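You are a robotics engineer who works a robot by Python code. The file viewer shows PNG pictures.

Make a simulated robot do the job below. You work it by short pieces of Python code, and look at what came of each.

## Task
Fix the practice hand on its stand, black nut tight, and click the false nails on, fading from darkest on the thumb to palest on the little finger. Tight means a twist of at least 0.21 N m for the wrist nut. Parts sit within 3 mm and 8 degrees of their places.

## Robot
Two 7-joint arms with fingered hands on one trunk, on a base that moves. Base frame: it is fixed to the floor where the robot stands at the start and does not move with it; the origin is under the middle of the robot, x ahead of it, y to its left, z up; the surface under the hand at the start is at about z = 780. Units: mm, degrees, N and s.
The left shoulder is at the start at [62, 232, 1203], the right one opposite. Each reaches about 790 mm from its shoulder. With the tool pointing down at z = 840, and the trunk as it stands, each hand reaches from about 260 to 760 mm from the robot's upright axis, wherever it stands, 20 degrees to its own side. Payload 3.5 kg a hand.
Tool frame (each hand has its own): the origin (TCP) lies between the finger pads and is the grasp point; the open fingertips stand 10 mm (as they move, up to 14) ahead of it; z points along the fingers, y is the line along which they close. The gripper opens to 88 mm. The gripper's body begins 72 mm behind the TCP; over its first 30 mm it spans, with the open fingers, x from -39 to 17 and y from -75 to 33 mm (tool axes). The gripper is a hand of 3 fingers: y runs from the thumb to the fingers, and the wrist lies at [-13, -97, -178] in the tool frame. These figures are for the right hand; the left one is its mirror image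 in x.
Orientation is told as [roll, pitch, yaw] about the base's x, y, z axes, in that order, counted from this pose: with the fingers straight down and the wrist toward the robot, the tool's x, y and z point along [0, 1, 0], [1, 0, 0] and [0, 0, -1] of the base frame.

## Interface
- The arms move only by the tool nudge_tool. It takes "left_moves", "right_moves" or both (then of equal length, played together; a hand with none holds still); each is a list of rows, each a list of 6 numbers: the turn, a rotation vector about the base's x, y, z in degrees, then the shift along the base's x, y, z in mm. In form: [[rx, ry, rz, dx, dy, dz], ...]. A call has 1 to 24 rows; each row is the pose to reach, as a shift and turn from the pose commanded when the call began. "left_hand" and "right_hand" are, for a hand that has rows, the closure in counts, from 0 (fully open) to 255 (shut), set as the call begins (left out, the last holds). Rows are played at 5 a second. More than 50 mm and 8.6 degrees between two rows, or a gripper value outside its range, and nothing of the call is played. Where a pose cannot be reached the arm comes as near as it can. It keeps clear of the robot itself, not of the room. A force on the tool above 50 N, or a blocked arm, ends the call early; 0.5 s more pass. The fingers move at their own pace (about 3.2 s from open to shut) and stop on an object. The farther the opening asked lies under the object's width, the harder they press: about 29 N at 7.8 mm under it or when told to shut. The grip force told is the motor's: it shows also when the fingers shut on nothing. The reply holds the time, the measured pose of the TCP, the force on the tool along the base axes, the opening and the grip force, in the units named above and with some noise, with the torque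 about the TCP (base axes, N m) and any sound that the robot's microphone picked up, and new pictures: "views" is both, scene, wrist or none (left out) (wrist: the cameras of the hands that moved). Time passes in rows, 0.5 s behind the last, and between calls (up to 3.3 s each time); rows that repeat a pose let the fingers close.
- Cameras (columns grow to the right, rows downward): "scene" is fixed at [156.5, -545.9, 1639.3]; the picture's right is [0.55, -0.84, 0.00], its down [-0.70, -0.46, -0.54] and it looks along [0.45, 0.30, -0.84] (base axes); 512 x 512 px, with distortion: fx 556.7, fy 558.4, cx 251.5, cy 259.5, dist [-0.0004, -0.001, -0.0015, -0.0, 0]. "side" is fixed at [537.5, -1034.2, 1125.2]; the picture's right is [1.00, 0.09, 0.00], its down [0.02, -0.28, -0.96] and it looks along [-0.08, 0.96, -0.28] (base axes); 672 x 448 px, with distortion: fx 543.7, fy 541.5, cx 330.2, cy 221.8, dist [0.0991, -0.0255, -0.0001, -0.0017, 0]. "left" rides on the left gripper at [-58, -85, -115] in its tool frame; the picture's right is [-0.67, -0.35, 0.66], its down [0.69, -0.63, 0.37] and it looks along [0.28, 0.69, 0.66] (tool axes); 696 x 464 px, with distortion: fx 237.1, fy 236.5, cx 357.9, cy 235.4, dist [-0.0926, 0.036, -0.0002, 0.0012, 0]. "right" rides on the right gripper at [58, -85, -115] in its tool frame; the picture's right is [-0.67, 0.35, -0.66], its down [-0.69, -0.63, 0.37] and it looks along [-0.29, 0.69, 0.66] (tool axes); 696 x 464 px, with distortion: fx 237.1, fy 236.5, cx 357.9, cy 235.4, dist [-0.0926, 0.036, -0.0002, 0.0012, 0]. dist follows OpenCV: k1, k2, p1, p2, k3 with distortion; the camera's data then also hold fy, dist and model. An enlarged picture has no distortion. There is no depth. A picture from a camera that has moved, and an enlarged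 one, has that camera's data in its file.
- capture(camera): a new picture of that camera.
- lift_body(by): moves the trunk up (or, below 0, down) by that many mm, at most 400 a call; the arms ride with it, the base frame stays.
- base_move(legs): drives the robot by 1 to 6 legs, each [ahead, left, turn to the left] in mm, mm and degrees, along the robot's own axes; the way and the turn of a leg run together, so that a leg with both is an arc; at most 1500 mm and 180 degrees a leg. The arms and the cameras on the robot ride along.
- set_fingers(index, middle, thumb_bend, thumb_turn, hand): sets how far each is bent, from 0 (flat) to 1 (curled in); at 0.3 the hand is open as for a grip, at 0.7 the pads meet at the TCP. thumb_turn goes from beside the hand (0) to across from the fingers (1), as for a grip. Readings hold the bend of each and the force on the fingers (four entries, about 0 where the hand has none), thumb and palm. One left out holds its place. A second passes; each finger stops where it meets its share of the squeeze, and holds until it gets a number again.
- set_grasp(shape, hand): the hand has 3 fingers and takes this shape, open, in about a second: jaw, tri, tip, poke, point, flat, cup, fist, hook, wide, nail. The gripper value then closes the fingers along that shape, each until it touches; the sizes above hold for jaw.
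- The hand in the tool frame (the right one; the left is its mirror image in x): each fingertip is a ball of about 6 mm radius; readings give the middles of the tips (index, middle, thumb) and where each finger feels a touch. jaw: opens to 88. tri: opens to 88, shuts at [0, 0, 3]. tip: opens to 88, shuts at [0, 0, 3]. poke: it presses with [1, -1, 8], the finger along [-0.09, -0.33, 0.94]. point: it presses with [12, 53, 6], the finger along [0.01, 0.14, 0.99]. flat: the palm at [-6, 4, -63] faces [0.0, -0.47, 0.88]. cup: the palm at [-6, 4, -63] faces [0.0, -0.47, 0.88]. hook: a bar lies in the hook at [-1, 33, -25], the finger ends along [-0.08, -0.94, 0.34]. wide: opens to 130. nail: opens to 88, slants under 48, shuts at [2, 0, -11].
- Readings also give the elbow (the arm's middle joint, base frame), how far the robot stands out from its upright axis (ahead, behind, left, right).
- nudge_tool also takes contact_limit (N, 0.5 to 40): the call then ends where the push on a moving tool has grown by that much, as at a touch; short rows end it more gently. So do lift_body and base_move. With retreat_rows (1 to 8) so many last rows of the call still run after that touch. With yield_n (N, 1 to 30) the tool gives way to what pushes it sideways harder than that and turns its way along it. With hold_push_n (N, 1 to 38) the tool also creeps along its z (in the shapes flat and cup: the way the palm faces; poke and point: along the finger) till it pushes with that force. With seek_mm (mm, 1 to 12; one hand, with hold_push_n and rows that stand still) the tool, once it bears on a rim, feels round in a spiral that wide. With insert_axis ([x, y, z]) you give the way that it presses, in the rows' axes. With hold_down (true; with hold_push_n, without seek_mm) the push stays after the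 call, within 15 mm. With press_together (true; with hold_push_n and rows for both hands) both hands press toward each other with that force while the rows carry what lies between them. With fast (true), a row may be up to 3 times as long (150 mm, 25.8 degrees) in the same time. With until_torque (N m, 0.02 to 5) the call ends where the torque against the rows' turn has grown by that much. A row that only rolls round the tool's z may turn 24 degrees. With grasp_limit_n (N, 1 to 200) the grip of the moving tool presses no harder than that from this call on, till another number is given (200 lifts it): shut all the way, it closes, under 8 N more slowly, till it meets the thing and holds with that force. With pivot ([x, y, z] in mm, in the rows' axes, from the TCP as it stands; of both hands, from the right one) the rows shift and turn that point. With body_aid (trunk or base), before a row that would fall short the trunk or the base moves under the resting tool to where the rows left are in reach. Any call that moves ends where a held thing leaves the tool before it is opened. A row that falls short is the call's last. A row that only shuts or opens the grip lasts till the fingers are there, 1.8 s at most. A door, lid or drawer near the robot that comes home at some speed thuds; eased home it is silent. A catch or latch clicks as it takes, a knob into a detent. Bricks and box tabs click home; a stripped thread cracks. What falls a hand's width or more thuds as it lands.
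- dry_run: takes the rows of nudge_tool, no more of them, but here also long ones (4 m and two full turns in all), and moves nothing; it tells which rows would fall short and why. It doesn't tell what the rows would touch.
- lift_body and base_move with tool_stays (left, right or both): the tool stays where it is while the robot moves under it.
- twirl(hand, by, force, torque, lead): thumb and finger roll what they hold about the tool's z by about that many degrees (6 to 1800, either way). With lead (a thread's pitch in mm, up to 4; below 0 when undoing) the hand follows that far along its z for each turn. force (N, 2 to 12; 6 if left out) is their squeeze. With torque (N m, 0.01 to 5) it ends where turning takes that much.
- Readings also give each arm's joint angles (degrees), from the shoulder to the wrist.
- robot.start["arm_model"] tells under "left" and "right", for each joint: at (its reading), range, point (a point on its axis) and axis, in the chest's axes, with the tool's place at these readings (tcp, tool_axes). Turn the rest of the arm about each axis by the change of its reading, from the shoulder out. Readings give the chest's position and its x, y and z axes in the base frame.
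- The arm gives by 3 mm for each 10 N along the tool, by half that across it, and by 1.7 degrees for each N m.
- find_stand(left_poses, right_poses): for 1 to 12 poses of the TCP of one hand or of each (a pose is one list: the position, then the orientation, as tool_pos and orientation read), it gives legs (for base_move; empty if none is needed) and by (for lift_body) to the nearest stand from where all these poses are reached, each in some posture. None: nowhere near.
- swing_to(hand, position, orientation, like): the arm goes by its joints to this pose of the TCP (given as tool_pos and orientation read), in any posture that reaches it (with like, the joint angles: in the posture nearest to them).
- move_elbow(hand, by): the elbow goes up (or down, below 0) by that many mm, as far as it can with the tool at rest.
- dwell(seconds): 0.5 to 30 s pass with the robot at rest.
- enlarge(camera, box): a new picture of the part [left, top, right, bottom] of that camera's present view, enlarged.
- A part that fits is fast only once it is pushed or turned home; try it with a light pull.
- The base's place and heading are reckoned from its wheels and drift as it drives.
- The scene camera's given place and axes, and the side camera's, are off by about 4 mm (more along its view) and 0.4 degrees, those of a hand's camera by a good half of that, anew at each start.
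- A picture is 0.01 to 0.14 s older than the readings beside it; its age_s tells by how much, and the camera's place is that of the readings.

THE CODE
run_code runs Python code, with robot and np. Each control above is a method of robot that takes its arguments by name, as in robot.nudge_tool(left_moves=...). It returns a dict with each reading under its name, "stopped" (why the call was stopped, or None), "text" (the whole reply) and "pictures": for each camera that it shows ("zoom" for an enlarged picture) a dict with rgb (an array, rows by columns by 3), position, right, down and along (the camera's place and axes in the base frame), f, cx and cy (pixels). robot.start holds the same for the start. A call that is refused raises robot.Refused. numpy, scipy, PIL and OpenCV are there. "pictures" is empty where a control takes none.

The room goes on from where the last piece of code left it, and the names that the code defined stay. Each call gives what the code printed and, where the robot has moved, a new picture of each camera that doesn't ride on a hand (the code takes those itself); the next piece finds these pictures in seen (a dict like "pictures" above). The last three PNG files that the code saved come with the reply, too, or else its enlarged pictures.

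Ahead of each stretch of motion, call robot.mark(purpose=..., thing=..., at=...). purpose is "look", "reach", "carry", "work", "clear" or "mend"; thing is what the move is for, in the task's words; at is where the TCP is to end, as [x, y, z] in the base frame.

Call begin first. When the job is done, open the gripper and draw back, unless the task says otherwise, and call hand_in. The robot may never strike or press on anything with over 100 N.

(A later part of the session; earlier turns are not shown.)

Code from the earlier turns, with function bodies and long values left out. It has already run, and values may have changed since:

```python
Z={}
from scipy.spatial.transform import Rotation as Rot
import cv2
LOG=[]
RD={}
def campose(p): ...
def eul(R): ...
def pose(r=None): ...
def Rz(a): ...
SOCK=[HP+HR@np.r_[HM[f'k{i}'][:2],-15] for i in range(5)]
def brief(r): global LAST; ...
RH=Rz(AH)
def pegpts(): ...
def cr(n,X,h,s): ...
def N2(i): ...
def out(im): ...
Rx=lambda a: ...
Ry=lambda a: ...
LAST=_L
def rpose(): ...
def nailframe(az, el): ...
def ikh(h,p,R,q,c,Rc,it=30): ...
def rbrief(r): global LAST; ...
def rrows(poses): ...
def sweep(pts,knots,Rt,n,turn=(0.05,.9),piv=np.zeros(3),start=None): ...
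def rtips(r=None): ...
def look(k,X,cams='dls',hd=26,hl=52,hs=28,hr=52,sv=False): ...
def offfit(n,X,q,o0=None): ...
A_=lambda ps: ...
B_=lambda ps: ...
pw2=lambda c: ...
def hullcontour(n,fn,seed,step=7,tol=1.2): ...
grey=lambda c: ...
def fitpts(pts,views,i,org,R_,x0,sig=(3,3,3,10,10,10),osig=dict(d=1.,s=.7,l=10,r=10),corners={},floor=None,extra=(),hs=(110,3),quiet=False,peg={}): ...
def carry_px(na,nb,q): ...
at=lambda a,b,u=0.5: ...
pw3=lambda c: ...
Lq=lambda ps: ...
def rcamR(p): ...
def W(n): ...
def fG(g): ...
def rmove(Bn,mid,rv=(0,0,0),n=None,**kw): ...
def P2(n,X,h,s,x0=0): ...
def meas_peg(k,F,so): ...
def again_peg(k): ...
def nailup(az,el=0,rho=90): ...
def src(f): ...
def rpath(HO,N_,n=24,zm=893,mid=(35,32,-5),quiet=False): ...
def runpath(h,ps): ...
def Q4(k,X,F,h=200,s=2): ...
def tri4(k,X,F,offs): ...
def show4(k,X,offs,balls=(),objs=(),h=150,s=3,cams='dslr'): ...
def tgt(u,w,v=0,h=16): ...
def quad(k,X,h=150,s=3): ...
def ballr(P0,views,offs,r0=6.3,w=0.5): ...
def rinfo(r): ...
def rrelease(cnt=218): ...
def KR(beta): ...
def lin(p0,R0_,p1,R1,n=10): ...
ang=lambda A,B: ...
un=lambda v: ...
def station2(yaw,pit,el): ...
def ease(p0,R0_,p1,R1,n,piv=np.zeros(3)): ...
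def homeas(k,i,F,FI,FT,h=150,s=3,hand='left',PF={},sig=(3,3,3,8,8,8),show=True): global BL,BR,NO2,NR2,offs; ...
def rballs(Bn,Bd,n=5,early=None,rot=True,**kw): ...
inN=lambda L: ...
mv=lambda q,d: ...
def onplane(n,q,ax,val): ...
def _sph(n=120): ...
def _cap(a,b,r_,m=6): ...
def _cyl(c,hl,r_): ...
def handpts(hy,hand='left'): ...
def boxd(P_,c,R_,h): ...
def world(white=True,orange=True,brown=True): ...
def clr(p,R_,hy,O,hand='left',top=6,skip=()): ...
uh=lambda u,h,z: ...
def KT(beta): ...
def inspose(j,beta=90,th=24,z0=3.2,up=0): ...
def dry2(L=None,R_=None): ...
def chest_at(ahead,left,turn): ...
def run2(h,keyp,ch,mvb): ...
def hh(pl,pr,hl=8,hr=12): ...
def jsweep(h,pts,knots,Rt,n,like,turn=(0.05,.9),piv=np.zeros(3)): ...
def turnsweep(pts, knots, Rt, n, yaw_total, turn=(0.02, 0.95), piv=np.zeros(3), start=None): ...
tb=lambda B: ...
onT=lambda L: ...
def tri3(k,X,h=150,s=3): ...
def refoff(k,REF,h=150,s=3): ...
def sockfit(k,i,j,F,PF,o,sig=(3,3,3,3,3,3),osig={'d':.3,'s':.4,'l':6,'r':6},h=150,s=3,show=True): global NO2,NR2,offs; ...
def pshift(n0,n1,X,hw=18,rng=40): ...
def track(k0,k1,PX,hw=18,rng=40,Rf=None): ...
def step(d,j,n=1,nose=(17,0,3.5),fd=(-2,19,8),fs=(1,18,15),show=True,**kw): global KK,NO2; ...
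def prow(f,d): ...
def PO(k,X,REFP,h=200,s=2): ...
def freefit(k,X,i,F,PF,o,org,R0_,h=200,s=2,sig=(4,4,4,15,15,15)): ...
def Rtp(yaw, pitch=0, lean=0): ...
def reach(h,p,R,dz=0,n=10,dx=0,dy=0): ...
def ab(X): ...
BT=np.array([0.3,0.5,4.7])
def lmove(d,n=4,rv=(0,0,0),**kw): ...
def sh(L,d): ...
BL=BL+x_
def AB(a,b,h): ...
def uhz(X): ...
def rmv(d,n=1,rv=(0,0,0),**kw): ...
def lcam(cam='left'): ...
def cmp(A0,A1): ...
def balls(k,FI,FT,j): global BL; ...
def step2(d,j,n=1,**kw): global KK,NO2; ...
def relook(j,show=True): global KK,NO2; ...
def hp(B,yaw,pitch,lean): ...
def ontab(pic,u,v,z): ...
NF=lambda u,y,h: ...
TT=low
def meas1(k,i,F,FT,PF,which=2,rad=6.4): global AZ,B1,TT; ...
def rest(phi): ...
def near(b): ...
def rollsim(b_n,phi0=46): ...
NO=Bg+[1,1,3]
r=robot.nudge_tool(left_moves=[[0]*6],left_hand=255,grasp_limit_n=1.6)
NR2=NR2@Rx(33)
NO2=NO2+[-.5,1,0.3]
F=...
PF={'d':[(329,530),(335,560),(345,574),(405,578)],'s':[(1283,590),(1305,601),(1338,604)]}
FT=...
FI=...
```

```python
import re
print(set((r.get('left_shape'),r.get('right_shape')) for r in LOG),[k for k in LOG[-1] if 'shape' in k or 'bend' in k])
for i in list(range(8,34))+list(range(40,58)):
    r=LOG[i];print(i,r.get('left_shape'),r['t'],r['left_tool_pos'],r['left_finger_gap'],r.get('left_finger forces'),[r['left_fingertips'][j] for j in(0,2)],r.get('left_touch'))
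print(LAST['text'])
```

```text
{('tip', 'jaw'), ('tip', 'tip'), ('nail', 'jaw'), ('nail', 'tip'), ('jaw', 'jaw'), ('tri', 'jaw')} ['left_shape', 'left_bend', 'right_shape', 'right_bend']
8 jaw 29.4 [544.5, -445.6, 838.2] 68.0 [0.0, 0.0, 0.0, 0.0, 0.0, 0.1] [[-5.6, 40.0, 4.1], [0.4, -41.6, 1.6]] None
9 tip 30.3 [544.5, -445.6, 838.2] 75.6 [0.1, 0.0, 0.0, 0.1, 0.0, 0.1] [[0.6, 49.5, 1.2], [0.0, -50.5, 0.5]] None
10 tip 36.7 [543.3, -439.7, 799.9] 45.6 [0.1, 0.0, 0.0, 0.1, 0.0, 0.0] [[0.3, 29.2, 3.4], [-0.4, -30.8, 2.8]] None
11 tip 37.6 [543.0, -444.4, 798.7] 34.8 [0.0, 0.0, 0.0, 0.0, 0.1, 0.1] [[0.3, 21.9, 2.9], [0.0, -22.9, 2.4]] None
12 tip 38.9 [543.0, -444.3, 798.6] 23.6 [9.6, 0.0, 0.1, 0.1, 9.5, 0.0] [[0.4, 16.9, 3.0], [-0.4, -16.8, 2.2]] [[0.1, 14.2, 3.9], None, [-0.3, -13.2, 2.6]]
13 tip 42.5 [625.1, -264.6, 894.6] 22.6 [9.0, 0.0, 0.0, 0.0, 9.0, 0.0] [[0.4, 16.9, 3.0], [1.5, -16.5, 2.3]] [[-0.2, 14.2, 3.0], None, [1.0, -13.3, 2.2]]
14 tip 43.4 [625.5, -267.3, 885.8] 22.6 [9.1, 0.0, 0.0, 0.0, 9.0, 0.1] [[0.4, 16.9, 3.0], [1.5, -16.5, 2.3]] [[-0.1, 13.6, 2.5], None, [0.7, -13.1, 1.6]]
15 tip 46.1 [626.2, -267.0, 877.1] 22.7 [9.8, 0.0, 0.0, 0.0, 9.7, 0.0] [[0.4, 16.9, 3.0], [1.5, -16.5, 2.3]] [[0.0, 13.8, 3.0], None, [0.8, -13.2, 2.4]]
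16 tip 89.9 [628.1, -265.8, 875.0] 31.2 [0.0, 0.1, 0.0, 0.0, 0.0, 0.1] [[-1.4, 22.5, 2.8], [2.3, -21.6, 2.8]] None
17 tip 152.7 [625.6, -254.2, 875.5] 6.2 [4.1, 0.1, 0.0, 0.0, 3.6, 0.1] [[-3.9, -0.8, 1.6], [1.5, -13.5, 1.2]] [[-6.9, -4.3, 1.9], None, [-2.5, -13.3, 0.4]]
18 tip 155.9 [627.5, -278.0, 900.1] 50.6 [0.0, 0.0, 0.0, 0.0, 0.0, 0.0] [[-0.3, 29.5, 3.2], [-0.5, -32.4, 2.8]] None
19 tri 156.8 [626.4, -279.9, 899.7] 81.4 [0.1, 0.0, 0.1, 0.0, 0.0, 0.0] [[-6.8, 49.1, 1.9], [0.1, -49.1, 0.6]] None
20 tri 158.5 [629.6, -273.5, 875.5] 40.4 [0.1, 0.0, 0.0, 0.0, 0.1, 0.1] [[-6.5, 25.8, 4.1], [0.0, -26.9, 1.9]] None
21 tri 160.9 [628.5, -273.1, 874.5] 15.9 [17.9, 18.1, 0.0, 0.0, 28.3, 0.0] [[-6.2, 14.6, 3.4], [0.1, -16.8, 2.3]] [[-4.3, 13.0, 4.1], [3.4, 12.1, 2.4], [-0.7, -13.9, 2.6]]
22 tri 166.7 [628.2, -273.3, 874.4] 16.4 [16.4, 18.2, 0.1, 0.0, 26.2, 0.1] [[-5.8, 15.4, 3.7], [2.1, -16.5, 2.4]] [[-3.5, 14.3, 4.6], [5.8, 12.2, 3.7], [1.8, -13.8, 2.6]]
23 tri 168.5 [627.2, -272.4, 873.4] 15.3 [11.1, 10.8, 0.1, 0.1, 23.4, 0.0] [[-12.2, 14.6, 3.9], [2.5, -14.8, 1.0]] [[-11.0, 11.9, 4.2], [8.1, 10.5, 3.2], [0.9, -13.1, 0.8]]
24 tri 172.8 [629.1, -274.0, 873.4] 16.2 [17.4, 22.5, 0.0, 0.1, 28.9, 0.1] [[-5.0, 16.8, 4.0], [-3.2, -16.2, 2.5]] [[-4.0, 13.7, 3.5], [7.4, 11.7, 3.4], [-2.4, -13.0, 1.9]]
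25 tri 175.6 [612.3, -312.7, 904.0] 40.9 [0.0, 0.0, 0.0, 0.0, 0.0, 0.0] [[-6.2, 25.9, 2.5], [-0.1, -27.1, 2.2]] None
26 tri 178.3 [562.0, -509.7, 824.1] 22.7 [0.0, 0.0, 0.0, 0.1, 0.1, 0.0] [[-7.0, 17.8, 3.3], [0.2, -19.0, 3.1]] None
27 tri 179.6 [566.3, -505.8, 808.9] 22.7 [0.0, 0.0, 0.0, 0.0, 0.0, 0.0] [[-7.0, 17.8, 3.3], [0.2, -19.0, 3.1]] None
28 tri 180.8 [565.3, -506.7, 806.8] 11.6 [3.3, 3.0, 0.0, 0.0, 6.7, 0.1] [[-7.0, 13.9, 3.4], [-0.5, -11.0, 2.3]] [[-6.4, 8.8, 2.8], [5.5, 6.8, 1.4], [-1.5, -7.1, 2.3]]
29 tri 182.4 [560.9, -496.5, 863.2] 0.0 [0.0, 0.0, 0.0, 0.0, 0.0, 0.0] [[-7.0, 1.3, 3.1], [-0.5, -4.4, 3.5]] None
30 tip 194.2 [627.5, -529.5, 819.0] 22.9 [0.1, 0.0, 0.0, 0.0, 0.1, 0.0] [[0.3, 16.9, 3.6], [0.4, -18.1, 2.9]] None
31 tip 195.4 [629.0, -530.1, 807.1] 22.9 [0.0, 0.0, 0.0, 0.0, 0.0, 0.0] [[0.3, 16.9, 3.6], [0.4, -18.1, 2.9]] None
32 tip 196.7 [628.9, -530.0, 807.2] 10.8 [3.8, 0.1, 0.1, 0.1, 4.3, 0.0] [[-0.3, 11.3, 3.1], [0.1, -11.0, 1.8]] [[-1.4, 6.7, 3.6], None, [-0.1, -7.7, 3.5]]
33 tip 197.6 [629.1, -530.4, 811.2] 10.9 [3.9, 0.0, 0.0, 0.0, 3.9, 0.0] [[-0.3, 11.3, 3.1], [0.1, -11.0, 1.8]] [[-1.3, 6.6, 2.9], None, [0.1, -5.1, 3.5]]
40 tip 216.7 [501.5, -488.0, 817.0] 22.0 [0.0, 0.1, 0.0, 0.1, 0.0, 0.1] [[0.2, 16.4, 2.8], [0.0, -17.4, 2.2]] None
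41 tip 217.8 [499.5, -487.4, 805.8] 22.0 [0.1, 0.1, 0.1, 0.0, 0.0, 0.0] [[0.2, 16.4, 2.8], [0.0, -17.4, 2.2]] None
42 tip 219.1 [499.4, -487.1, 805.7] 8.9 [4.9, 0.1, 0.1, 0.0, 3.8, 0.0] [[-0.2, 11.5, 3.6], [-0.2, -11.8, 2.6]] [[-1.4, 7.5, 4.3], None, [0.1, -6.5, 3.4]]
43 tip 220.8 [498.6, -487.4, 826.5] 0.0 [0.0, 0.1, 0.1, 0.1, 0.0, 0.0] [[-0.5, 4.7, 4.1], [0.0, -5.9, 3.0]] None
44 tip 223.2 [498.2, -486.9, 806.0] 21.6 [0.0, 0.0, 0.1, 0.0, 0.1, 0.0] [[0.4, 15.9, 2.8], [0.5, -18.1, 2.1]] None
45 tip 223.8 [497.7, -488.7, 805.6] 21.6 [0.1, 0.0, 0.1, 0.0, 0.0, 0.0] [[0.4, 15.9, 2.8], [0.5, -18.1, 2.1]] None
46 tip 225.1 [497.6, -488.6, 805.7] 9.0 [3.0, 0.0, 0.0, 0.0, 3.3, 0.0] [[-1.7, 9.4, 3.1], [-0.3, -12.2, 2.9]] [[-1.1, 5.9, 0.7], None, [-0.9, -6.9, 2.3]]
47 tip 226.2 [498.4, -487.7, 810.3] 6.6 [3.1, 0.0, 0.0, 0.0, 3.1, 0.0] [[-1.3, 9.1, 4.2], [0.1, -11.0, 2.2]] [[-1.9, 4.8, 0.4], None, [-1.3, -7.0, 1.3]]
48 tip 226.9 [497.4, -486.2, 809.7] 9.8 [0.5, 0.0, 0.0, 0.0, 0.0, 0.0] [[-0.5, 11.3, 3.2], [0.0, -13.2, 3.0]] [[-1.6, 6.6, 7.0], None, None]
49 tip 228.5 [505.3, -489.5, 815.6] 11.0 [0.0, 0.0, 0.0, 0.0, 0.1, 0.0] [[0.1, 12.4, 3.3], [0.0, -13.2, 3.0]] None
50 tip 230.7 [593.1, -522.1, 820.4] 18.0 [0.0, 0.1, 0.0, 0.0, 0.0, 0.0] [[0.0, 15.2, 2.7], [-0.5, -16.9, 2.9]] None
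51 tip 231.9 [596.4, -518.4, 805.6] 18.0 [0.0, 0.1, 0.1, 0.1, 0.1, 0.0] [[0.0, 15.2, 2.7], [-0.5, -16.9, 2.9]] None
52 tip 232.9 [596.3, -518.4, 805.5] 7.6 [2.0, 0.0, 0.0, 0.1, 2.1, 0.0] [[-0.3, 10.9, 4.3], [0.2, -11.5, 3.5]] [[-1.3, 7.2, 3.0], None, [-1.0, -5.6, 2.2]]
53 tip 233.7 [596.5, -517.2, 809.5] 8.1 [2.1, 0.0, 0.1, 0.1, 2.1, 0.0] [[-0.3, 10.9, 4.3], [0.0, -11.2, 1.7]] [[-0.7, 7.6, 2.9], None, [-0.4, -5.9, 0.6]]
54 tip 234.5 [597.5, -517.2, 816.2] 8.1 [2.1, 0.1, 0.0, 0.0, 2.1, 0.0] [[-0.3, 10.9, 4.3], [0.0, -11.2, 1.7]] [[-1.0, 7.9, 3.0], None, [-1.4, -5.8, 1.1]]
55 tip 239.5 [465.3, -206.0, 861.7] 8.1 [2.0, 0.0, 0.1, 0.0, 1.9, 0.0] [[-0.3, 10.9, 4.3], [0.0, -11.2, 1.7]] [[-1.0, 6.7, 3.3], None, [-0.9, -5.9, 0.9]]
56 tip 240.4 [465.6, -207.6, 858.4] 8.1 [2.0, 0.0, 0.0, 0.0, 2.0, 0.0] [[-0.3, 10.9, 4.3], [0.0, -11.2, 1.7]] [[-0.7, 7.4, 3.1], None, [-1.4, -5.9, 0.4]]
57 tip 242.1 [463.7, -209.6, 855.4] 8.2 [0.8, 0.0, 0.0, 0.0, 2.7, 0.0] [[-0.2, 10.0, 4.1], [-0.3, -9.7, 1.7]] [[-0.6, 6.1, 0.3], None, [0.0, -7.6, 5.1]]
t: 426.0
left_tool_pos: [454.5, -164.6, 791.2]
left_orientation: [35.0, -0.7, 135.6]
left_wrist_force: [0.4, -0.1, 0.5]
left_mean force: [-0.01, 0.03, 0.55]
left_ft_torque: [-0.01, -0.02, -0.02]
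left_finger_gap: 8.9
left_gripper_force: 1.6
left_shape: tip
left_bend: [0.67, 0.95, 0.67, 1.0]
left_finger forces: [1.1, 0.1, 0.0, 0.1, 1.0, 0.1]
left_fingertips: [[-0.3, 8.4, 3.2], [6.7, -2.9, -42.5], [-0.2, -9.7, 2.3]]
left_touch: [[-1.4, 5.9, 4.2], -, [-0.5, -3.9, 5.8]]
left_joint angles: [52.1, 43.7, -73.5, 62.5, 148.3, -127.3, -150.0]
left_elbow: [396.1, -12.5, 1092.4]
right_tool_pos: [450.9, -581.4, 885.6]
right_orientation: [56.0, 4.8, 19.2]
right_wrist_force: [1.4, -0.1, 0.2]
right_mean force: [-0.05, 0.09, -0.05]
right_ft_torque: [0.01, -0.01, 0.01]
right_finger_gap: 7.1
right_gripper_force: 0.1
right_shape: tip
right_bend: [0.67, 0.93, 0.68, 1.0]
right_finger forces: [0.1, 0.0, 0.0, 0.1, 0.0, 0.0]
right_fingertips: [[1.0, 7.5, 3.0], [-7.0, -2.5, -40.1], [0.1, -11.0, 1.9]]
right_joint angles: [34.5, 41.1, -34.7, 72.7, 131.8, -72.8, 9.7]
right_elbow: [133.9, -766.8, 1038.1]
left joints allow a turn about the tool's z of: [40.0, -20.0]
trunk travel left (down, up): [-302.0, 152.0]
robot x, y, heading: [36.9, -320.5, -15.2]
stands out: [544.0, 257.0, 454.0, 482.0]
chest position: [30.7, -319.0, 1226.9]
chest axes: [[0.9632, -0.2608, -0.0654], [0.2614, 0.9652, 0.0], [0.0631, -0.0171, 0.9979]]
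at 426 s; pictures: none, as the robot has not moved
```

```python
for i,r in enumerate(LOG):
    if r.get('left_shape')=='nail': print(i,r['t'],r['left_tool_pos'],r['left_orientation'],r['left_finger_gap'],r.get('left_finger forces'),[r['left_fingertips'][j] for j in(0,2)],r.get('left_touch'))
ks=[k for k in RD if RD[k].get('left_shape')=='nail'];print([(k,RD[k]['t']) for k in ks])
print(list(RD[list(RD)[-1]].keys())[:8])
```

```text
66 259.9 [537.5, -452.0, 819.4] [-0.1, -0.8, -26.2] 76.8 [0.1, 0.0, 0.1, 0.1, 0.1, 0.0] [[0.0, 49.2, 2.0], [0.4, -48.6, 1.8]] None
67 264.5 [537.5, -452.0, 819.4] [-0.1, -0.8, -26.2] 24.3 [0.0, 0.1, 0.1, 0.0, 0.0, 0.0] [[-1.6, 18.3, -10.7], [-1.5, -19.4, -10.4]] None
68 268.5 [516.6, -436.4, 785.7] [0.2, -0.9, -48.1] 24.1 [0.1, 0.0, 0.0, 0.0, 0.0, 0.0] [[-1.9, 18.4, -10.9], [-2.3, -18.7, -11.1]] None
69 271.3 [534.1, -444.1, 798.9] [52.6, 2.0, -46.2] 30.6 [0.0, 0.0, 0.1, 0.1, 0.1, 0.0] [[-1.4, 20.4, -9.7], [-1.1, -21.5, -11.0]] None
70 272.6 [537.1, -443.1, 793.2] [47.4, -3.8, -46.7] 30.6 [0.0, 0.0, 0.1, 0.0, 0.0, 0.1] [[-1.4, 20.4, -9.7], [-1.1, -21.5, -11.0]] None
71 273.5 [536.9, -440.8, 791.4] [47.4, -3.8, -46.7] 30.6 [0.0, 0.1, 0.0, 0.0, 0.0, 0.0] [[-1.4, 20.4, -9.7], [-1.1, -21.5, -11.0]] None
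72 274.2 [536.0, -442.6, 792.6] [47.4, -3.8, -46.7] 30.6 [0.0, 0.0, 0.1, 0.0, 0.0, 0.0] [[-1.4, 20.4, -9.7], [-1.1, -21.5, -11.0]] None
73 275.3 [535.9, -442.5, 792.7] [47.4, -3.8, -46.7] 20.8 [1.9, 0.0, 0.0, 0.0, 2.0, 0.0] [[-2.1, 16.0, -9.4], [-1.2, -19.5, -11.4]] [[-0.9, 11.5, -5.1], None, [-1.8, -14.9, -4.9]]
74 276.0 [537.4, -441.6, 795.8] [47.4, -3.8, -46.7] 20.8 [2.4, 0.0, 0.1, 0.1, 2.4, 0.0] [[-2.1, 16.0, -9.4], [-0.9, -17.5, -11.4]] [[-0.6, 13.1, -5.2], None, [-2.5, -13.7, -5.4]]
75 278.6 [534.9, -443.4, 929.7] [47.3, -3.5, -46.9] 12.0 [0.0, 0.0, 0.1, 0.1, 0.0, 0.0] [[-2.7, 8.5, -9.6], [-1.9, -13.7, -11.7]] None
76 281.3 [535.8, -442.2, 930.1] [47.4, -3.5, -46.9] 0.1 [0.1, 0.1, 0.0, 0.0, 0.0, 0.0] [[-3.2, 3.2, -9.7], [-1.5, -6.4, -11.6]] None
77 282.2 [534.9, -443.5, 929.8] [47.3, -3.5, -46.9] 0.1 [0.1, 0.0, 0.0, 0.0, 0.1, 0.0] [[-3.2, 3.2, -9.7], [-1.5, -6.4, -11.6]] None
78 288.1 [535.1, -443.6, 929.5] [47.3, -3.5, -46.9] 0.1 [0.1, 0.0, 0.0, 0.0, 0.0, 0.0] [[-3.2, 3.2, -9.7], [-1.5, -6.4, -11.6]] None
79 291.3 [535.1, -443.6, 929.5] [47.3, -3.5, -46.9] 0.1 [0.0, 0.0, 0.0, 0.0, 0.1, 0.1] [[-2.5, 2.9, -11.0], [-1.5, -6.4, -11.6]] None
80 295.0 [535.2, -443.5, 929.4] [47.3, -3.5, -46.9] 0.1 [0.0, 0.0, 0.0, 0.1, 0.0, 0.1] [[-2.5, 2.9, -11.0], [-1.5, -6.4, -11.6]] None
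81 296.5 [535.1, -443.6, 929.5] [47.3, -3.5, -46.9] 0.1 [0.0, 0.0, 0.1, 0.0, 0.1, 0.0] [[-2.5, 2.9, -11.0], [-1.5, -6.4, -11.6]] None
82 297.1 [535.0, -443.6, 929.5] [47.3, -3.5, -46.9] 0.1 [0.0, 0.0, 0.0, 0.0, 0.1, 0.0] [[-2.5, 2.9, -11.0], [-1.5, -6.4, -11.6]] None
83 298.2 [535.1, -443.6, 929.5] [47.3, -3.5, -46.9] 0.1 [0.0, 0.0, 0.0, 0.0, 0.0, 0.0] [[-2.5, 2.9, -11.0], [-1.5, -6.4, -11.6]] None
84 299.3 [535.0, -443.6, 929.5] [47.3, -3.5, -46.9] 0.1 [0.0, 0.0, 0.1, 0.1, 0.0, 0.0] [[-2.5, 2.9, -11.0], [-1.5, -6.4, -11.6]] None
85 300.0 [535.0, -443.6, 929.6] [47.3, -3.5, -46.9] 0.1 [0.0, 0.1, 0.0, 0.1, 0.0, 0.0] [[-2.5, 2.9, -11.0], [-1.5, -6.4, -11.6]] None
[]
['stopped', 'text', '9.13 times; it has an f, cx and cy of its own', 'pictures']
at 426 s; pictures: none, as the robot has not moved
```

```python
ks=list(Z);print(len(ks))
L=[(k,campose(Z[k]) if False else np.round(Z[k]['position'])) for k in ks if k.startswith('l')]
r=LOG[73];p,R=pose(r);cp=p+R@[-58,-85,-115];r=LOG[68];p,R=pose(r);cp2=p+R@[-58,-85,-115];r=LOG[67];p,R=pose(r);cp3=p+R@[-58,-85,-115]
for c in(cp,cp2,cp3):
    m=[k for k,q in L if np.linalg.norm(q-c)<8];print(m)
    if m: i=ks.index(m[0]);print(ks[i-3:i+12])
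```

```text
560
['l81_n', 'l82_n', 'l83_n', 'l84_n', 'l85_n', 'l86_n']
['l80_n', 's80_n', 'd81_n', 'l81_n', 's81_n', 'd82_n', 'l82_n', 's82_n', 'd83_n', 'l83_n', 's83_n', 'l84_n', 's84_n', 'l85_n', 's85_n']
['l80_n']
['l79_n', 's79_n', 'd80_n', 'l80_n', 's80_n', 'd81_n', 'l81_n', 's81_n', 'd82_n', 'l82_n', 's82_n', 'd83_n', 'l83_n', 's83_n', 'l84_n']
['l77_n', 'l78_n', 'l79_n']
['l76_n', 's76_n', 'd77_n', 'l77_n', 's77_n', 'd78_n', 'l78_n', 's78_n', 'd79_n', 'l79_n', 's79_n', 'd80_n', 'l80_n', 's80_n', 'd81_n']
at 426 s; pictures: none, as the robot has not moved
```

```python
def sh(ns,h=620):
    ims=[cv2.resize(Z[n]['rgb'],None,fx=h/Z[n]['rgb'].shape[0],fy=h/Z[n]['rgb'].shape[0],interpolation=cv2.INTER_CUBIC) for n in ns if n in Z];return out(np.hstack(ims))
sh(['d79_n','s79_n']);sh(['d80_n','s80_n']);sh(['l85_n','s85_n'])
```

```text
at 426 s; pictures: v315.png, v316.png, v317.png
```

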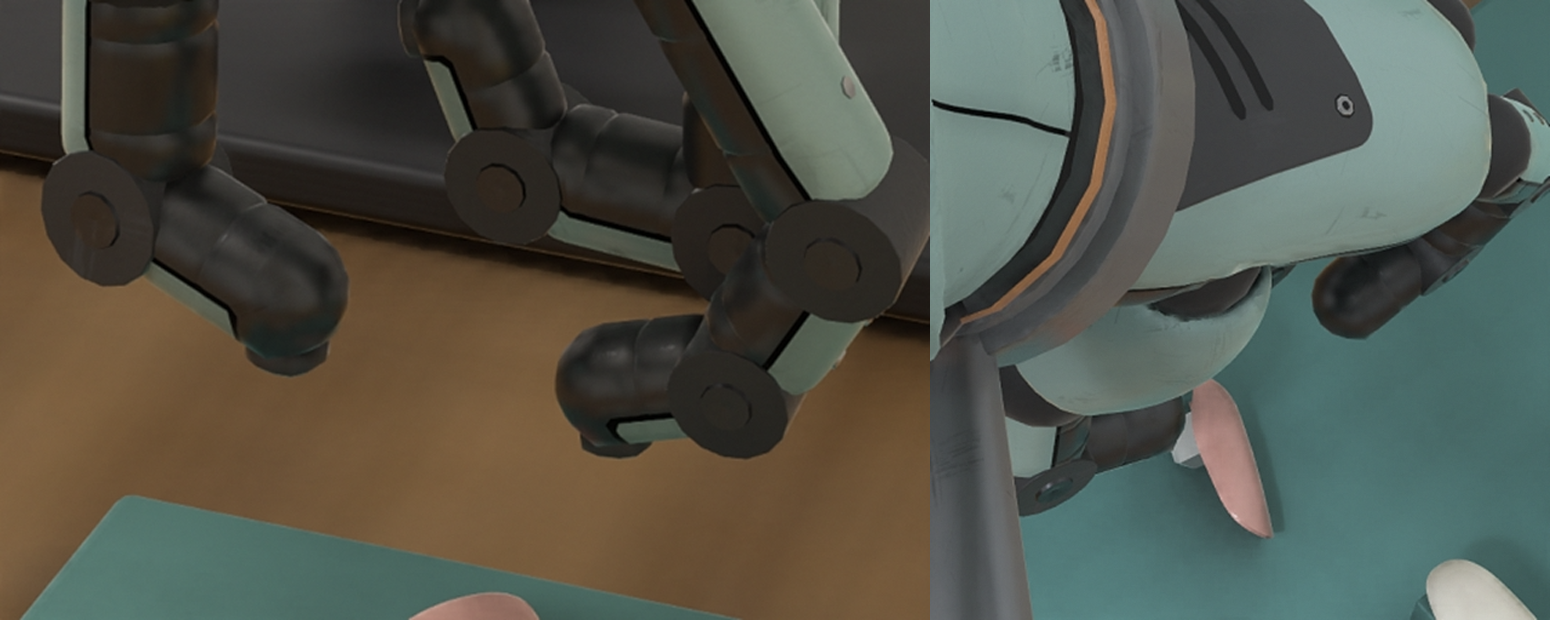

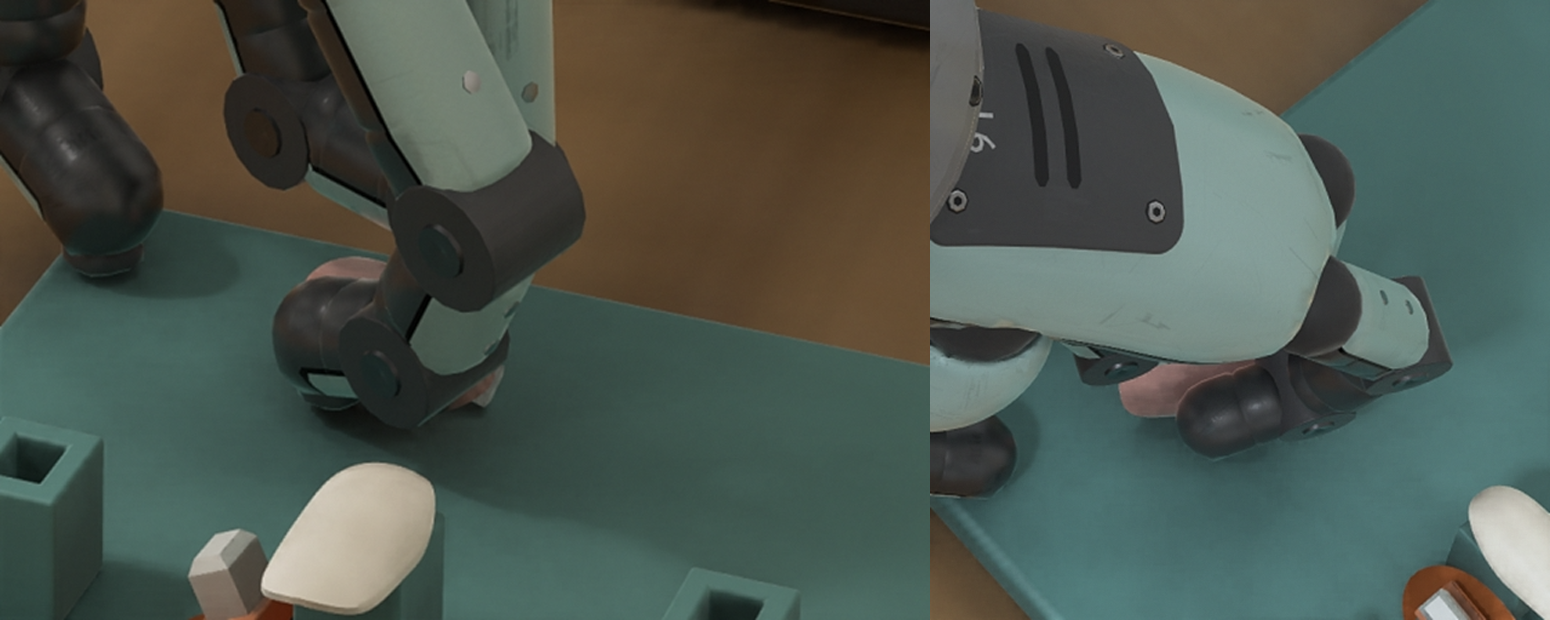

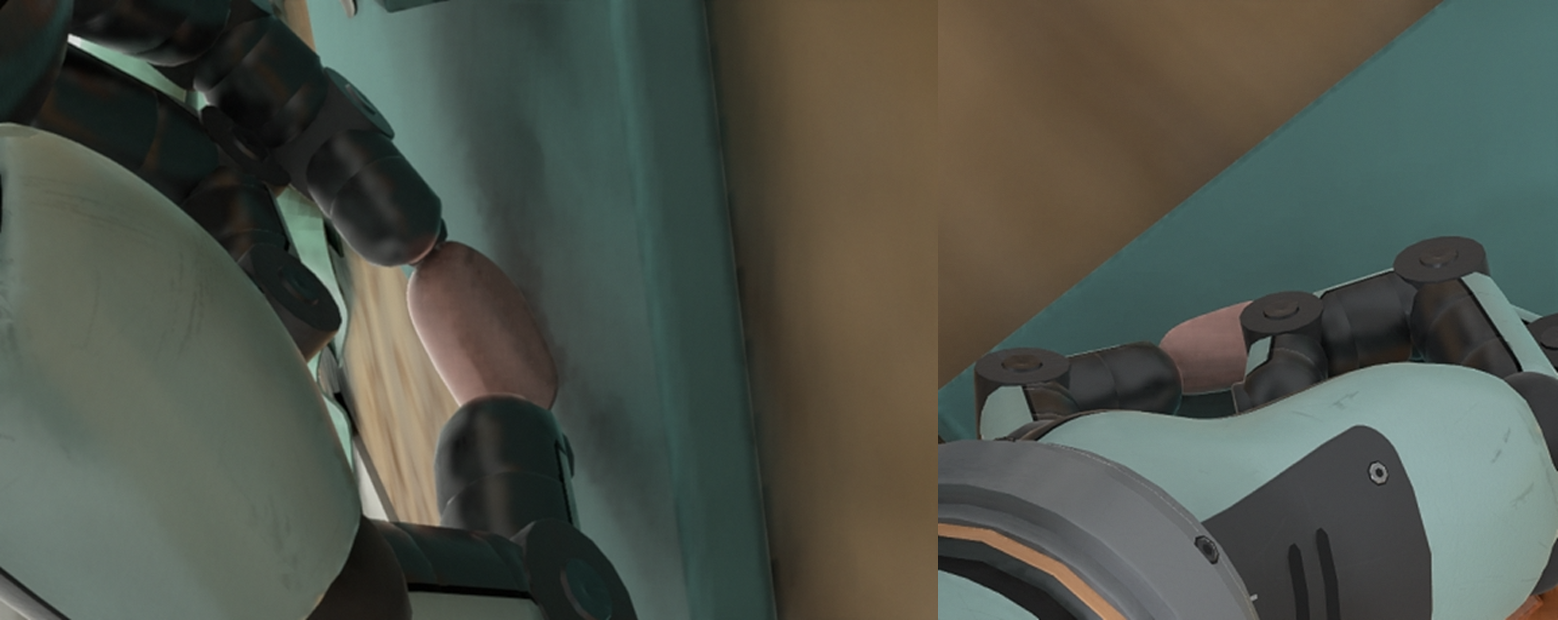

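```python
print([k for k in Z if re.match(r'.1(5[6-9]|6[0-2])',k)])
X=SOCK[2]+RH@[7,0,6]
out(np.vstack([np.hstack([cr(f'd{k}_n',X,110,3) for k in ks_]) for ks_ in((155,156,157),(158,159,160))]))
```

```text
['d156_n', 'l156_n', 's156_n', 'd157_n', 'l157_n', 's157_n', 'd158_n', 'l158_n', 's158_n', 'd159_n', 'l159_n', 's159_n', 'd160_n', 'l160_n', 's160_n', 'd161_n', 's161_n', 'd162_n', 'l162_n', 's162_n']
at 426 s; pictures: v318.png
```

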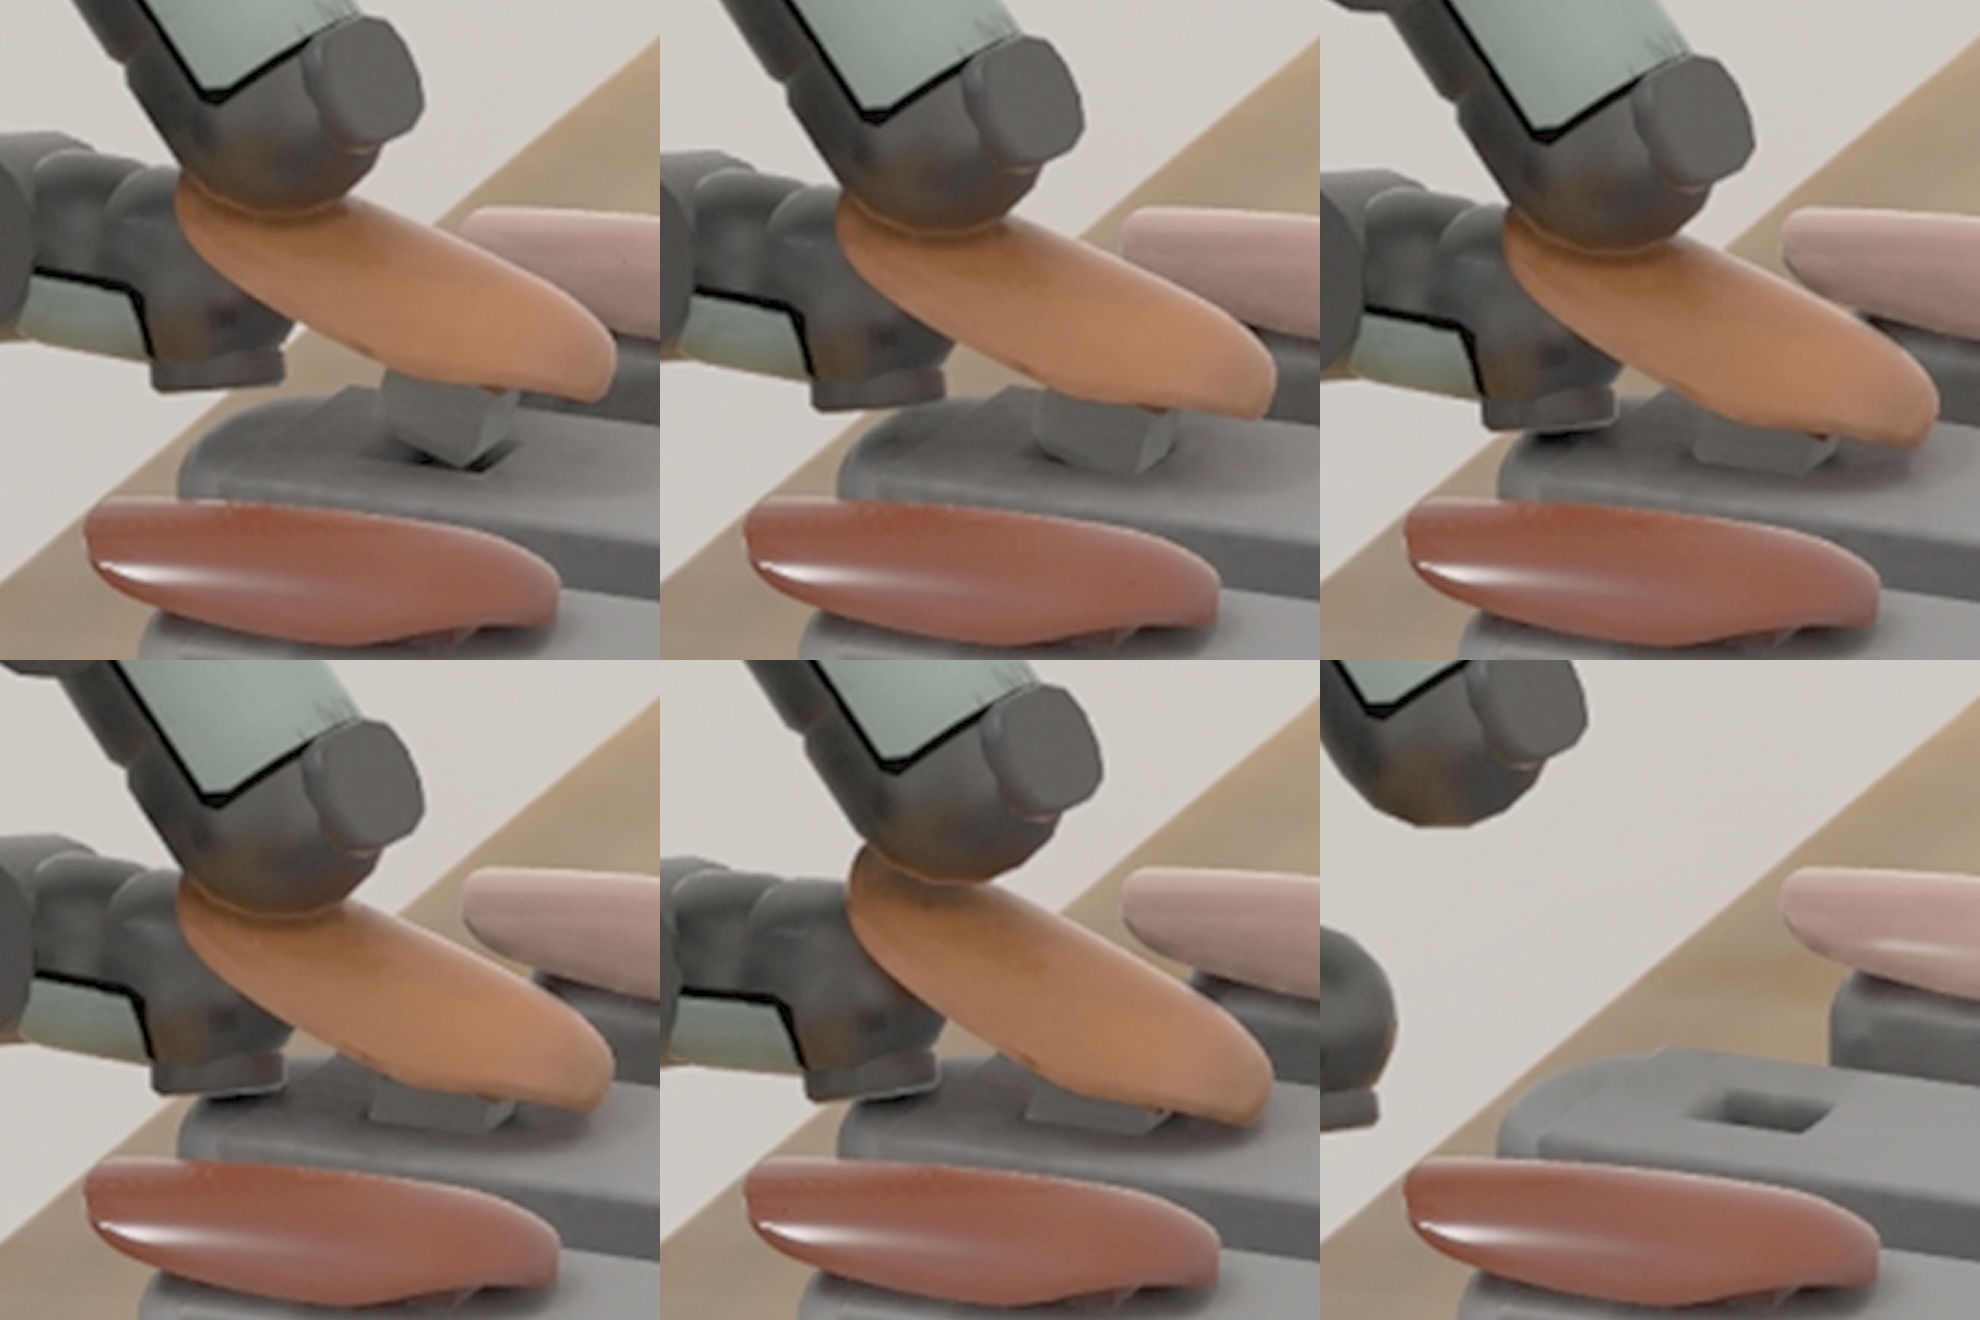

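```python
p,R=pose();NL=R.T@NR2;NOl=(NO2-BL.mean(0))@R+BT;print(NL,NOl)
def KRn(psi,t=0):
    # right tool axes in the nail frame for a flat tip pinch (thumb on the dome)
    K=np.array([[0,1,0],[0,0,-1],[-1,0,0.]]).T
    return Rz(psi)@K@Rx(-t)
print(np.linalg.det(KRn(0)),KRn(0,6)[:,2])
O=world(True,False,True);O['sign']=(np.array([752,-139.5,900.])+Rz(-15.3)@[40,0,0],Rz(-15.3),[40,215,130])
for j,nm in((1,'red'),(3,'pink')): O[nm]=(SOCK[j]+RH@[4.8,0,2.5],RH,[13.6,6.8,2.5])
BTR=BT*[-1,1,1]
for j in(2,0):
  Ni=RH@Ry(-22);oi=SOCK[j]+RH@[-1.2,0,3]
  for dz in(0,-70):
    for psi in(-30,-15,0,15,30,45):
        Rr=Ni@KRn(psi,5);pr=oi+Ni@[15,0,3.8]-Rr@BTR
        print(j,dz,psi,np.round(eul(Rr)),clr(pr,Rr,6,O,'right',2),reach('right',pr,Rr,dz,5))
```

```text
[[-0.95  0.13  0.27]
 [-0.07  0.78 -0.62]
 [-0.29 -0.61 -0.73]] [-1.23  1.71  5.52]
1.0 [-0.99  0.   -0.1 ]
2 0 -30 [ 25.  64. 156.] [(0.0, 'inail', 'cap2'), (0.7, 'inail', 'f2')] []
2 0 -15 [ 12.  63. 159.] [(0.2, 'inail', 'cap2'), (0.7, 'inail', 'f2')] []
2 0 0 [  0.  63. 162.] [(0.4, 'inail', 'cap2'), (0.9, 'inail', 'f2')] ['q[53, -22, -71, 62, 157, 111, 53] mg1 el[225, -445, 1042] wr[331, -178, 1026]', 'q[81, -19, -96, 62, -156, 93, 83] mg4 el[281, -441, 1130] wr[331, -178, 1026]', 'q[53, -22, -71, 62, 49, -111, -54] mg1 el[225, -445, 1042] wr[331, -178, 1026]']
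2 0 15 [-12.  63. 165.] [(0.1, 'inail', 'cap2'), (0.6, 'inail', 'f2')] ['q[31, -20, -59, 76, 140, 104, 29] mg3 el[161, -458, 984] wr[319, -222, 1025]', 'q[67, -9, -87, 77, 61, -93, -55] mg14 el[276, -500, 1081] wr[319, -222, 1025]']
2 0 30 [-25.  64. 167.] [(-0.1, 'inail', 'cap2'), (0.5, 'inail', 'f2')] ['q[25, -15, -55, 85, 150, 94, 15] mg8 el[138, -484, 963] wr[318, -267, 1020]', 'q[44, -5, -70, 86, 42, -91, -88] mg18 el[212, -533, 999] wr[318, -267, 1020]']
2 0 45 [-38.  64. 170.] [(-0.1, 'inail', 'cap2'), (0.5, 'i0', 'cap2')] ['q[20, -12, -49, 89, 163, 86, -3] mg1 el[119, -498, 951] wr[328, -310, 1010]', 'q[75, 6, -98, 90, -159, 55, 73] mg5 el[303, -574, 1121] wr[328, -310, 1010]']
2 -70 -30 [ 25.  64. 156.] [(0.0, 'inail', 'cap2'), (0.7, 'inail', 'f2')] []
2 -70 -15 [ 12.  63. 159.] [(0.2, 'inail', 'cap2'), (0.7, 'inail', 'f2')] []
2 -70 0 [  0.  63. 162.] [(0.4, 'inail', 'cap2'), (0.9, 'inail', 'f2')] ['q[58, -21, -65, 71, 149, 128, 42] mg2 el[241, -448, 988] wr[331, -178, 1026]', 'q[64, -19, -70, 71, 68, -125, -42] mg4 el[259, -455, 1008] wr[331, -178, 1026]', 'q[91, -14, -90, 72, -153, 101, 82] mg9 el[301, -452, 1107] wr[331, -178, 1026]']
2 -70 15 [-12.  63. 165.] [(0.1, 'inail', 'cap2'), (0.6, 'inail', 'f2')] ['q[46, -16, -62, 85, 146, 121, 29] mg7 el[214, -477, 946] wr[319, -222, 1025]', 'q[35, -22, -55, 84, 36, -121, -80] mg1 el[175, -450, 926] wr[319, -222, 1025]']
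2 -70 30 [-25.  64. 167.] [(-0.1, 'inail', 'cap2'), (0.5, 'inail', 'f2')] ['q[38, -12, -58, 94, 153, 110, 17] mg11 el[189, -502, 918] wr[318, -267, 1020]', 'q[59, -1, -72, 94, 58, -99, -73] mg22 el[266, -547, 985] wr[318, -267, 1020]', 'q[89, 2, -94, 95, -153, 74, 82] mg11 el[323, -537, 1118] wr[318, -267, 1020]']
2 -70 45 [-38.  64. 170.] [(-0.1, 'inail', 'cap2'), (0.5, 'i0', 'cap2')] ['q[30, -9, -51, 98, 163, 101, 1] mg1 el[161, -515, 897] wr[328, -310, 1010]', 'q[68, 9, -80, 99, -163, 75, 52] mg1 el[290, -594, 1026] wr[328, -310, 1010]', 'q[79, 10, -90, 99, 59, -64, -78] mg33 el[313, -588, 1081] wr[328, -310, 1010]']
0 0 -30 [ 25.  64. 156.] [(-4.0, 'm2', 'f1'), (-3.9, 'mj', 'f1')] []
0 0 -15 [ 12.  63. 159.] [(0.2, 'inail', 'cap0'), (0.5, 'm2', 'red')] ['q[76, -15, -88, 53, 80, -103, -42] mg8 el[284, -466, 1114] wr[400, -220, 1023]', 'q[93, -17, -111, 53, -127, 83, 90] mg6 el[296, -440, 1176] wr[400, -220, 1023]']
0 0 0 [  0.  63. 162.] [(0.4, 'inail', 'cap0'), (0.9, 'inail', 'f0')] ['q[37, -18, -49, 71, 135, 111, 29] mg5 el[186, -471, 995] wr[378, -259, 1026]', 'q[94, -8, -110, 71, -134, 73, 96] mg15 el[315, -484, 1193] wr[378, -259, 1026]', 'q[36, -19, -48, 71, 25, -111, -81] mg4 el[182, -467, 994] wr[378, -259, 1026]']
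0 0 15 [-12.  63. 165.] [(0.1, 'inail', 'cap0'), (0.6, 'inail', 'f0')] ['q[29, -13, -47, 82, 143, 102, 16] mg10 el[159, -495, 970] wr[366, -303, 1025]', 'q[37, -7, -55, 82, 36, -102, -90] mg16 el[190, -526, 983] wr[366, -303, 1025]', 'q[91, 2, -108, 83, -145, 65, 94] mg19 el[323, -535, 1189] wr[366, -303, 1025]']
0 0 30 [-25.  64. 167.] [(-0.1, 'inail', 'cap0'), (0.5, 'inail', 'f0')] ['q[27, -7, -45, 89, 158, 93, 6] mg6 el[149, -528, 959] wr[365, -348, 1020]', 'q[33, -1, -52, 89, 40, -91, -111] mg22 el[174, -557, 971] wr[365, -348, 1020]']
0 0 45 [-38.  64. 170.] [(-0.1, 'inail', 'cap0'), (0.5, 'i0', 'cap0')] ['q[61, 18, -82, 92, 55, -57, -105] mg41 el[265, -648, 1077] wr[375, -391, 1010]', 'q[48, 15, -68, 91, -163, 68, 27] mg1 el[226, -636, 1023] wr[375, -391, 1010]']
0 -70 -30 [ 25.  64. 156.] [(-4.0, 'm2', 'f1'), (-3.9, 'mj', 'f1')] ['q[86, -22, -82, 40, 97, -119, -31] mg1 el[282, -423, 1086] wr[430, -187, 1015]', 'q[98, -22, -102, 40, -129, 105, 79] mg1 el[285, -411, 1123] wr[430, -187, 1015]']
0 -70 -15 [ 12.  63. 159.] [(0.2, 'inail', 'cap0'), (0.5, 'm2', 'red')] ['q[82, -10, -82, 65, 89, -115, -34] mg13 el[304, -485, 1078] wr[400, -220, 1023]', 'q[58, -19, -55, 64, 139, 136, 35] mg4 el[250, -463, 991] wr[400, -220, 1023]', 'q[85, -9, -84, 65, -162, 112, 73] mg2 el[307, -483, 1088] wr[400, -220, 1023]']
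0 -70 0 [  0.  63. 162.] [(0.4, 'inail', 'cap0'), (0.9, 'inail', 'f0')] ['q[52, -11, -56, 80, 144, 128, 30] mg12 el[241, -504, 963] wr[378, -259, 1026]', 'q[60, -6, -64, 80, 66, -124, -52] mg17 el[268, -522, 991] wr[378, -259, 1026]', 'q[90, 0, -93, 81, -149, 94, 82] mg15 el[322, -524, 1122] wr[378, -259, 1026]']
0 -70 15 [-12.  63. 165.] [(0.1, 'inail', 'cap0'), (0.6, 'inail', 'f0')] ['q[43, -7, -52, 91, 149, 118, 19] mg15 el[215, -530, 933] wr[366, -303, 1025]', 'q[105, 5, -108, 92, 80, -62, -49] mg28 el[327, -530, 1197] wr[366, -303, 1025]', 'q[88, 9, -93, 92, -151, 81, 80] mg13 el[324, -570, 1123] wr[366, -303, 1025]']
0 -70 30 [-25.  64. 167.] [(-0.1, 'inail', 'cap0'), (0.5, 'inail', 'f0')] ['q[37, -3, -47, 97, 160, 108, 8] mg4 el[191, -550, 912] wr[365, -348, 1020]', 'q[93, 15, -100, 98, -146, 60, 83] mg18 el[325, -600, 1152] wr[365, -348, 1020]']
0 -70 45 [-38.  64. 170.] [(-0.1, 'inail', 'cap0'), (0.5, 'i0', 'cap0')] ['q[18, -22, -25, 98, 150, 109, -37] mg1 el[121, -458, 894] wr[375, -391, 1010]', 'q[68, 22, -79, 100, -151, 65, 46] mg13 el[283, -661, 1046] wr[375, -391, 1010]', 'q[45, 11, -55, 100, 61, -87, -115] mg34 el[220, -623, 943] wr[375, -391, 1010]']
at 426 s; pictures: none, as the robot has not moved
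```

```python
O['table']=(O['table'][0]*[1,1,0]+[0,0,757.1],O['table'][1],O['table'][2])
for yaw,ln in((-190,45),(-190,50),(-185,45),(-180,45),(-190,0)):
    p,R=hp([443,-171,786],yaw,0,-ln);print(yaw,ln,clr(p,R,16.5,O,top=2,skip=('table',)),clr(p,R,16.5,{'t':O['table']},top=20)[4:9],reach('left',p,R,0,1))
p,R=pose();m0=p+R@BT;dB=BL.mean(0)-m0;print(m0,dB)
m1=np.r_[np.array([448,-171])-dB[:2],m0[2]+0.3]
ps=turnsweep([m0+[-.3,0,2.5],m1+[0,0,2.5],m1],[0,.12,.88,1],Rz(55)@R,12,55,turn=(0.08,.92),piv=BT)
for (p,R) in ps: print((p+R@BT).round(1),clr(p+dB,R,10,O,top=2,skip=('table',)))
print(runpath('left',ps));print(max(ang(a[1],b[1]) for a,b in zip([pose()]+ps,ps)));print(dry2(ps))
```

```text
-190 45 [(19.0, 'tnail', 'base'), (21.1, 't0', 'base')] [(8.3, 'ij', 't'), (10.4, 'i1', 't'), (11.9, 'tj', 't'), (14.6, 't1', 't'), (18.4, 'ij2', 't')] ['q[34, 51, -53, 68, 151, -111, -146] mg13 el[341, 56, 1062] wr[560, -69, 924]']
-190 50 [(19.1, 'tnail', 'base'), (21.0, 't0', 'base')] [(7.3, 'ij', 't'), (9.4, 'i1', 't'), (10.7, 'tj', 't'), (13.3, 't1', 't'), (16.2, 'ij2', 't')] ['q[32, 49, -49, 64, 153, -115, -149] mg11 el[335, 52, 1052] wr[562, -58, 913]']
-185 45 [(20.1, 'tnail', 'base'), (21.9, 't0', 'base')] [(8.3, 'ij', 't'), (10.4, 'i1', 't'), (11.9, 'tj', 't'), (14.6, 't1', 't'), (18.4, 'ij2', 't')] ['q[32, 52, -52, 71, 150, -106, -146] mg14 el[332, 67, 1062] wr[550, -60, 924]']
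-180 45 [(20.9, 'tnail', 'base'), (22.9, 't0', 'base')] [(8.3, 'ij', 't'), (10.4, 'i1', 't'), (11.9, 'tj', 't'), (14.6, 't1', 't'), (18.4, 'ij2', 't')] ['q[29, 54, -50, 74, 149, -100, -145] mg15 el[323, 77, 1062] wr[540, -51, 924]']
-190 0 [(-1.9, 'thenar', 'cap4'), (0.2, 'tm', 'cap4')] [(15.8, 'i1', 't'), (16.4, 'ij', 't'), (20.1, 't1', 't'), (20.6, 'tj', 't'), (29.5, 'm2', 't')] ['q[54, 49, -79, 82, 132, -105, -102] mg32 el[400, 9, 1111] wr[537, -200, 969]']
[ 452.1  -165.5   787.24] [ 0.43  1.51 -1.62]
[ 452.  -165.5  788.9] [(3.4, 'thenar', 'f4'), (4.9, 'tm', 'f4')]
[ 451.7 -165.5  789.8] [(6.1, 'thenar', 'f4'), (6.6, 'tm', 'f4')]
[ 451.3 -165.8  789.8] [(9.3, 'thenar', 'f4'), (9.6, 'tm', 'f4')]
[ 450.8 -166.6  789.9] [(12.3, 'thenar', 'f4'), (12.5, 'tm', 'f4')]
[ 450.1 -167.7  789.9] [(15.2, 'thenar', 'f4'), (15.2, 'tm', 'f4')]
[ 449.4 -169.   790. ] [(17.9, 'tm', 'f4'), (18.0, 'thenar', 'f4')]
[ 448.7 -170.3  790. ] [(20.6, 'tm', 'f4'), (20.9, 'thenar', 'f4')]
[ 448.1 -171.4  790. ] [(21.9, 'tnail', 'base'), (23.5, 'tm', 'f4')]
[ 447.7 -172.2  790. ] [(22.6, 'tnail', 'base'), (24.3, 't0', 'base')]
[ 447.6 -172.5  790. ] [(23.0, 'tnail', 'base'), (25.0, 't0', 'base')]
[ 447.6 -172.5  789.2] [(23.5, 'tnail', 'base'), (25.5, 't0', 'base')]
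[ 447.6 -172.5  787.5] [(23.5, 'tnail', 'base'), (25.5, 't0', 'base')]
err 0 minmg 16 endmg 30 zw 943 q [  21.   49.  -33.   81.  134. -104. -122.] elb [ 292.   76. 1032.] wr [528. -61. 943.]
6.252066798941801
every row is in reach
at 426 s; pictures: scene, side
```

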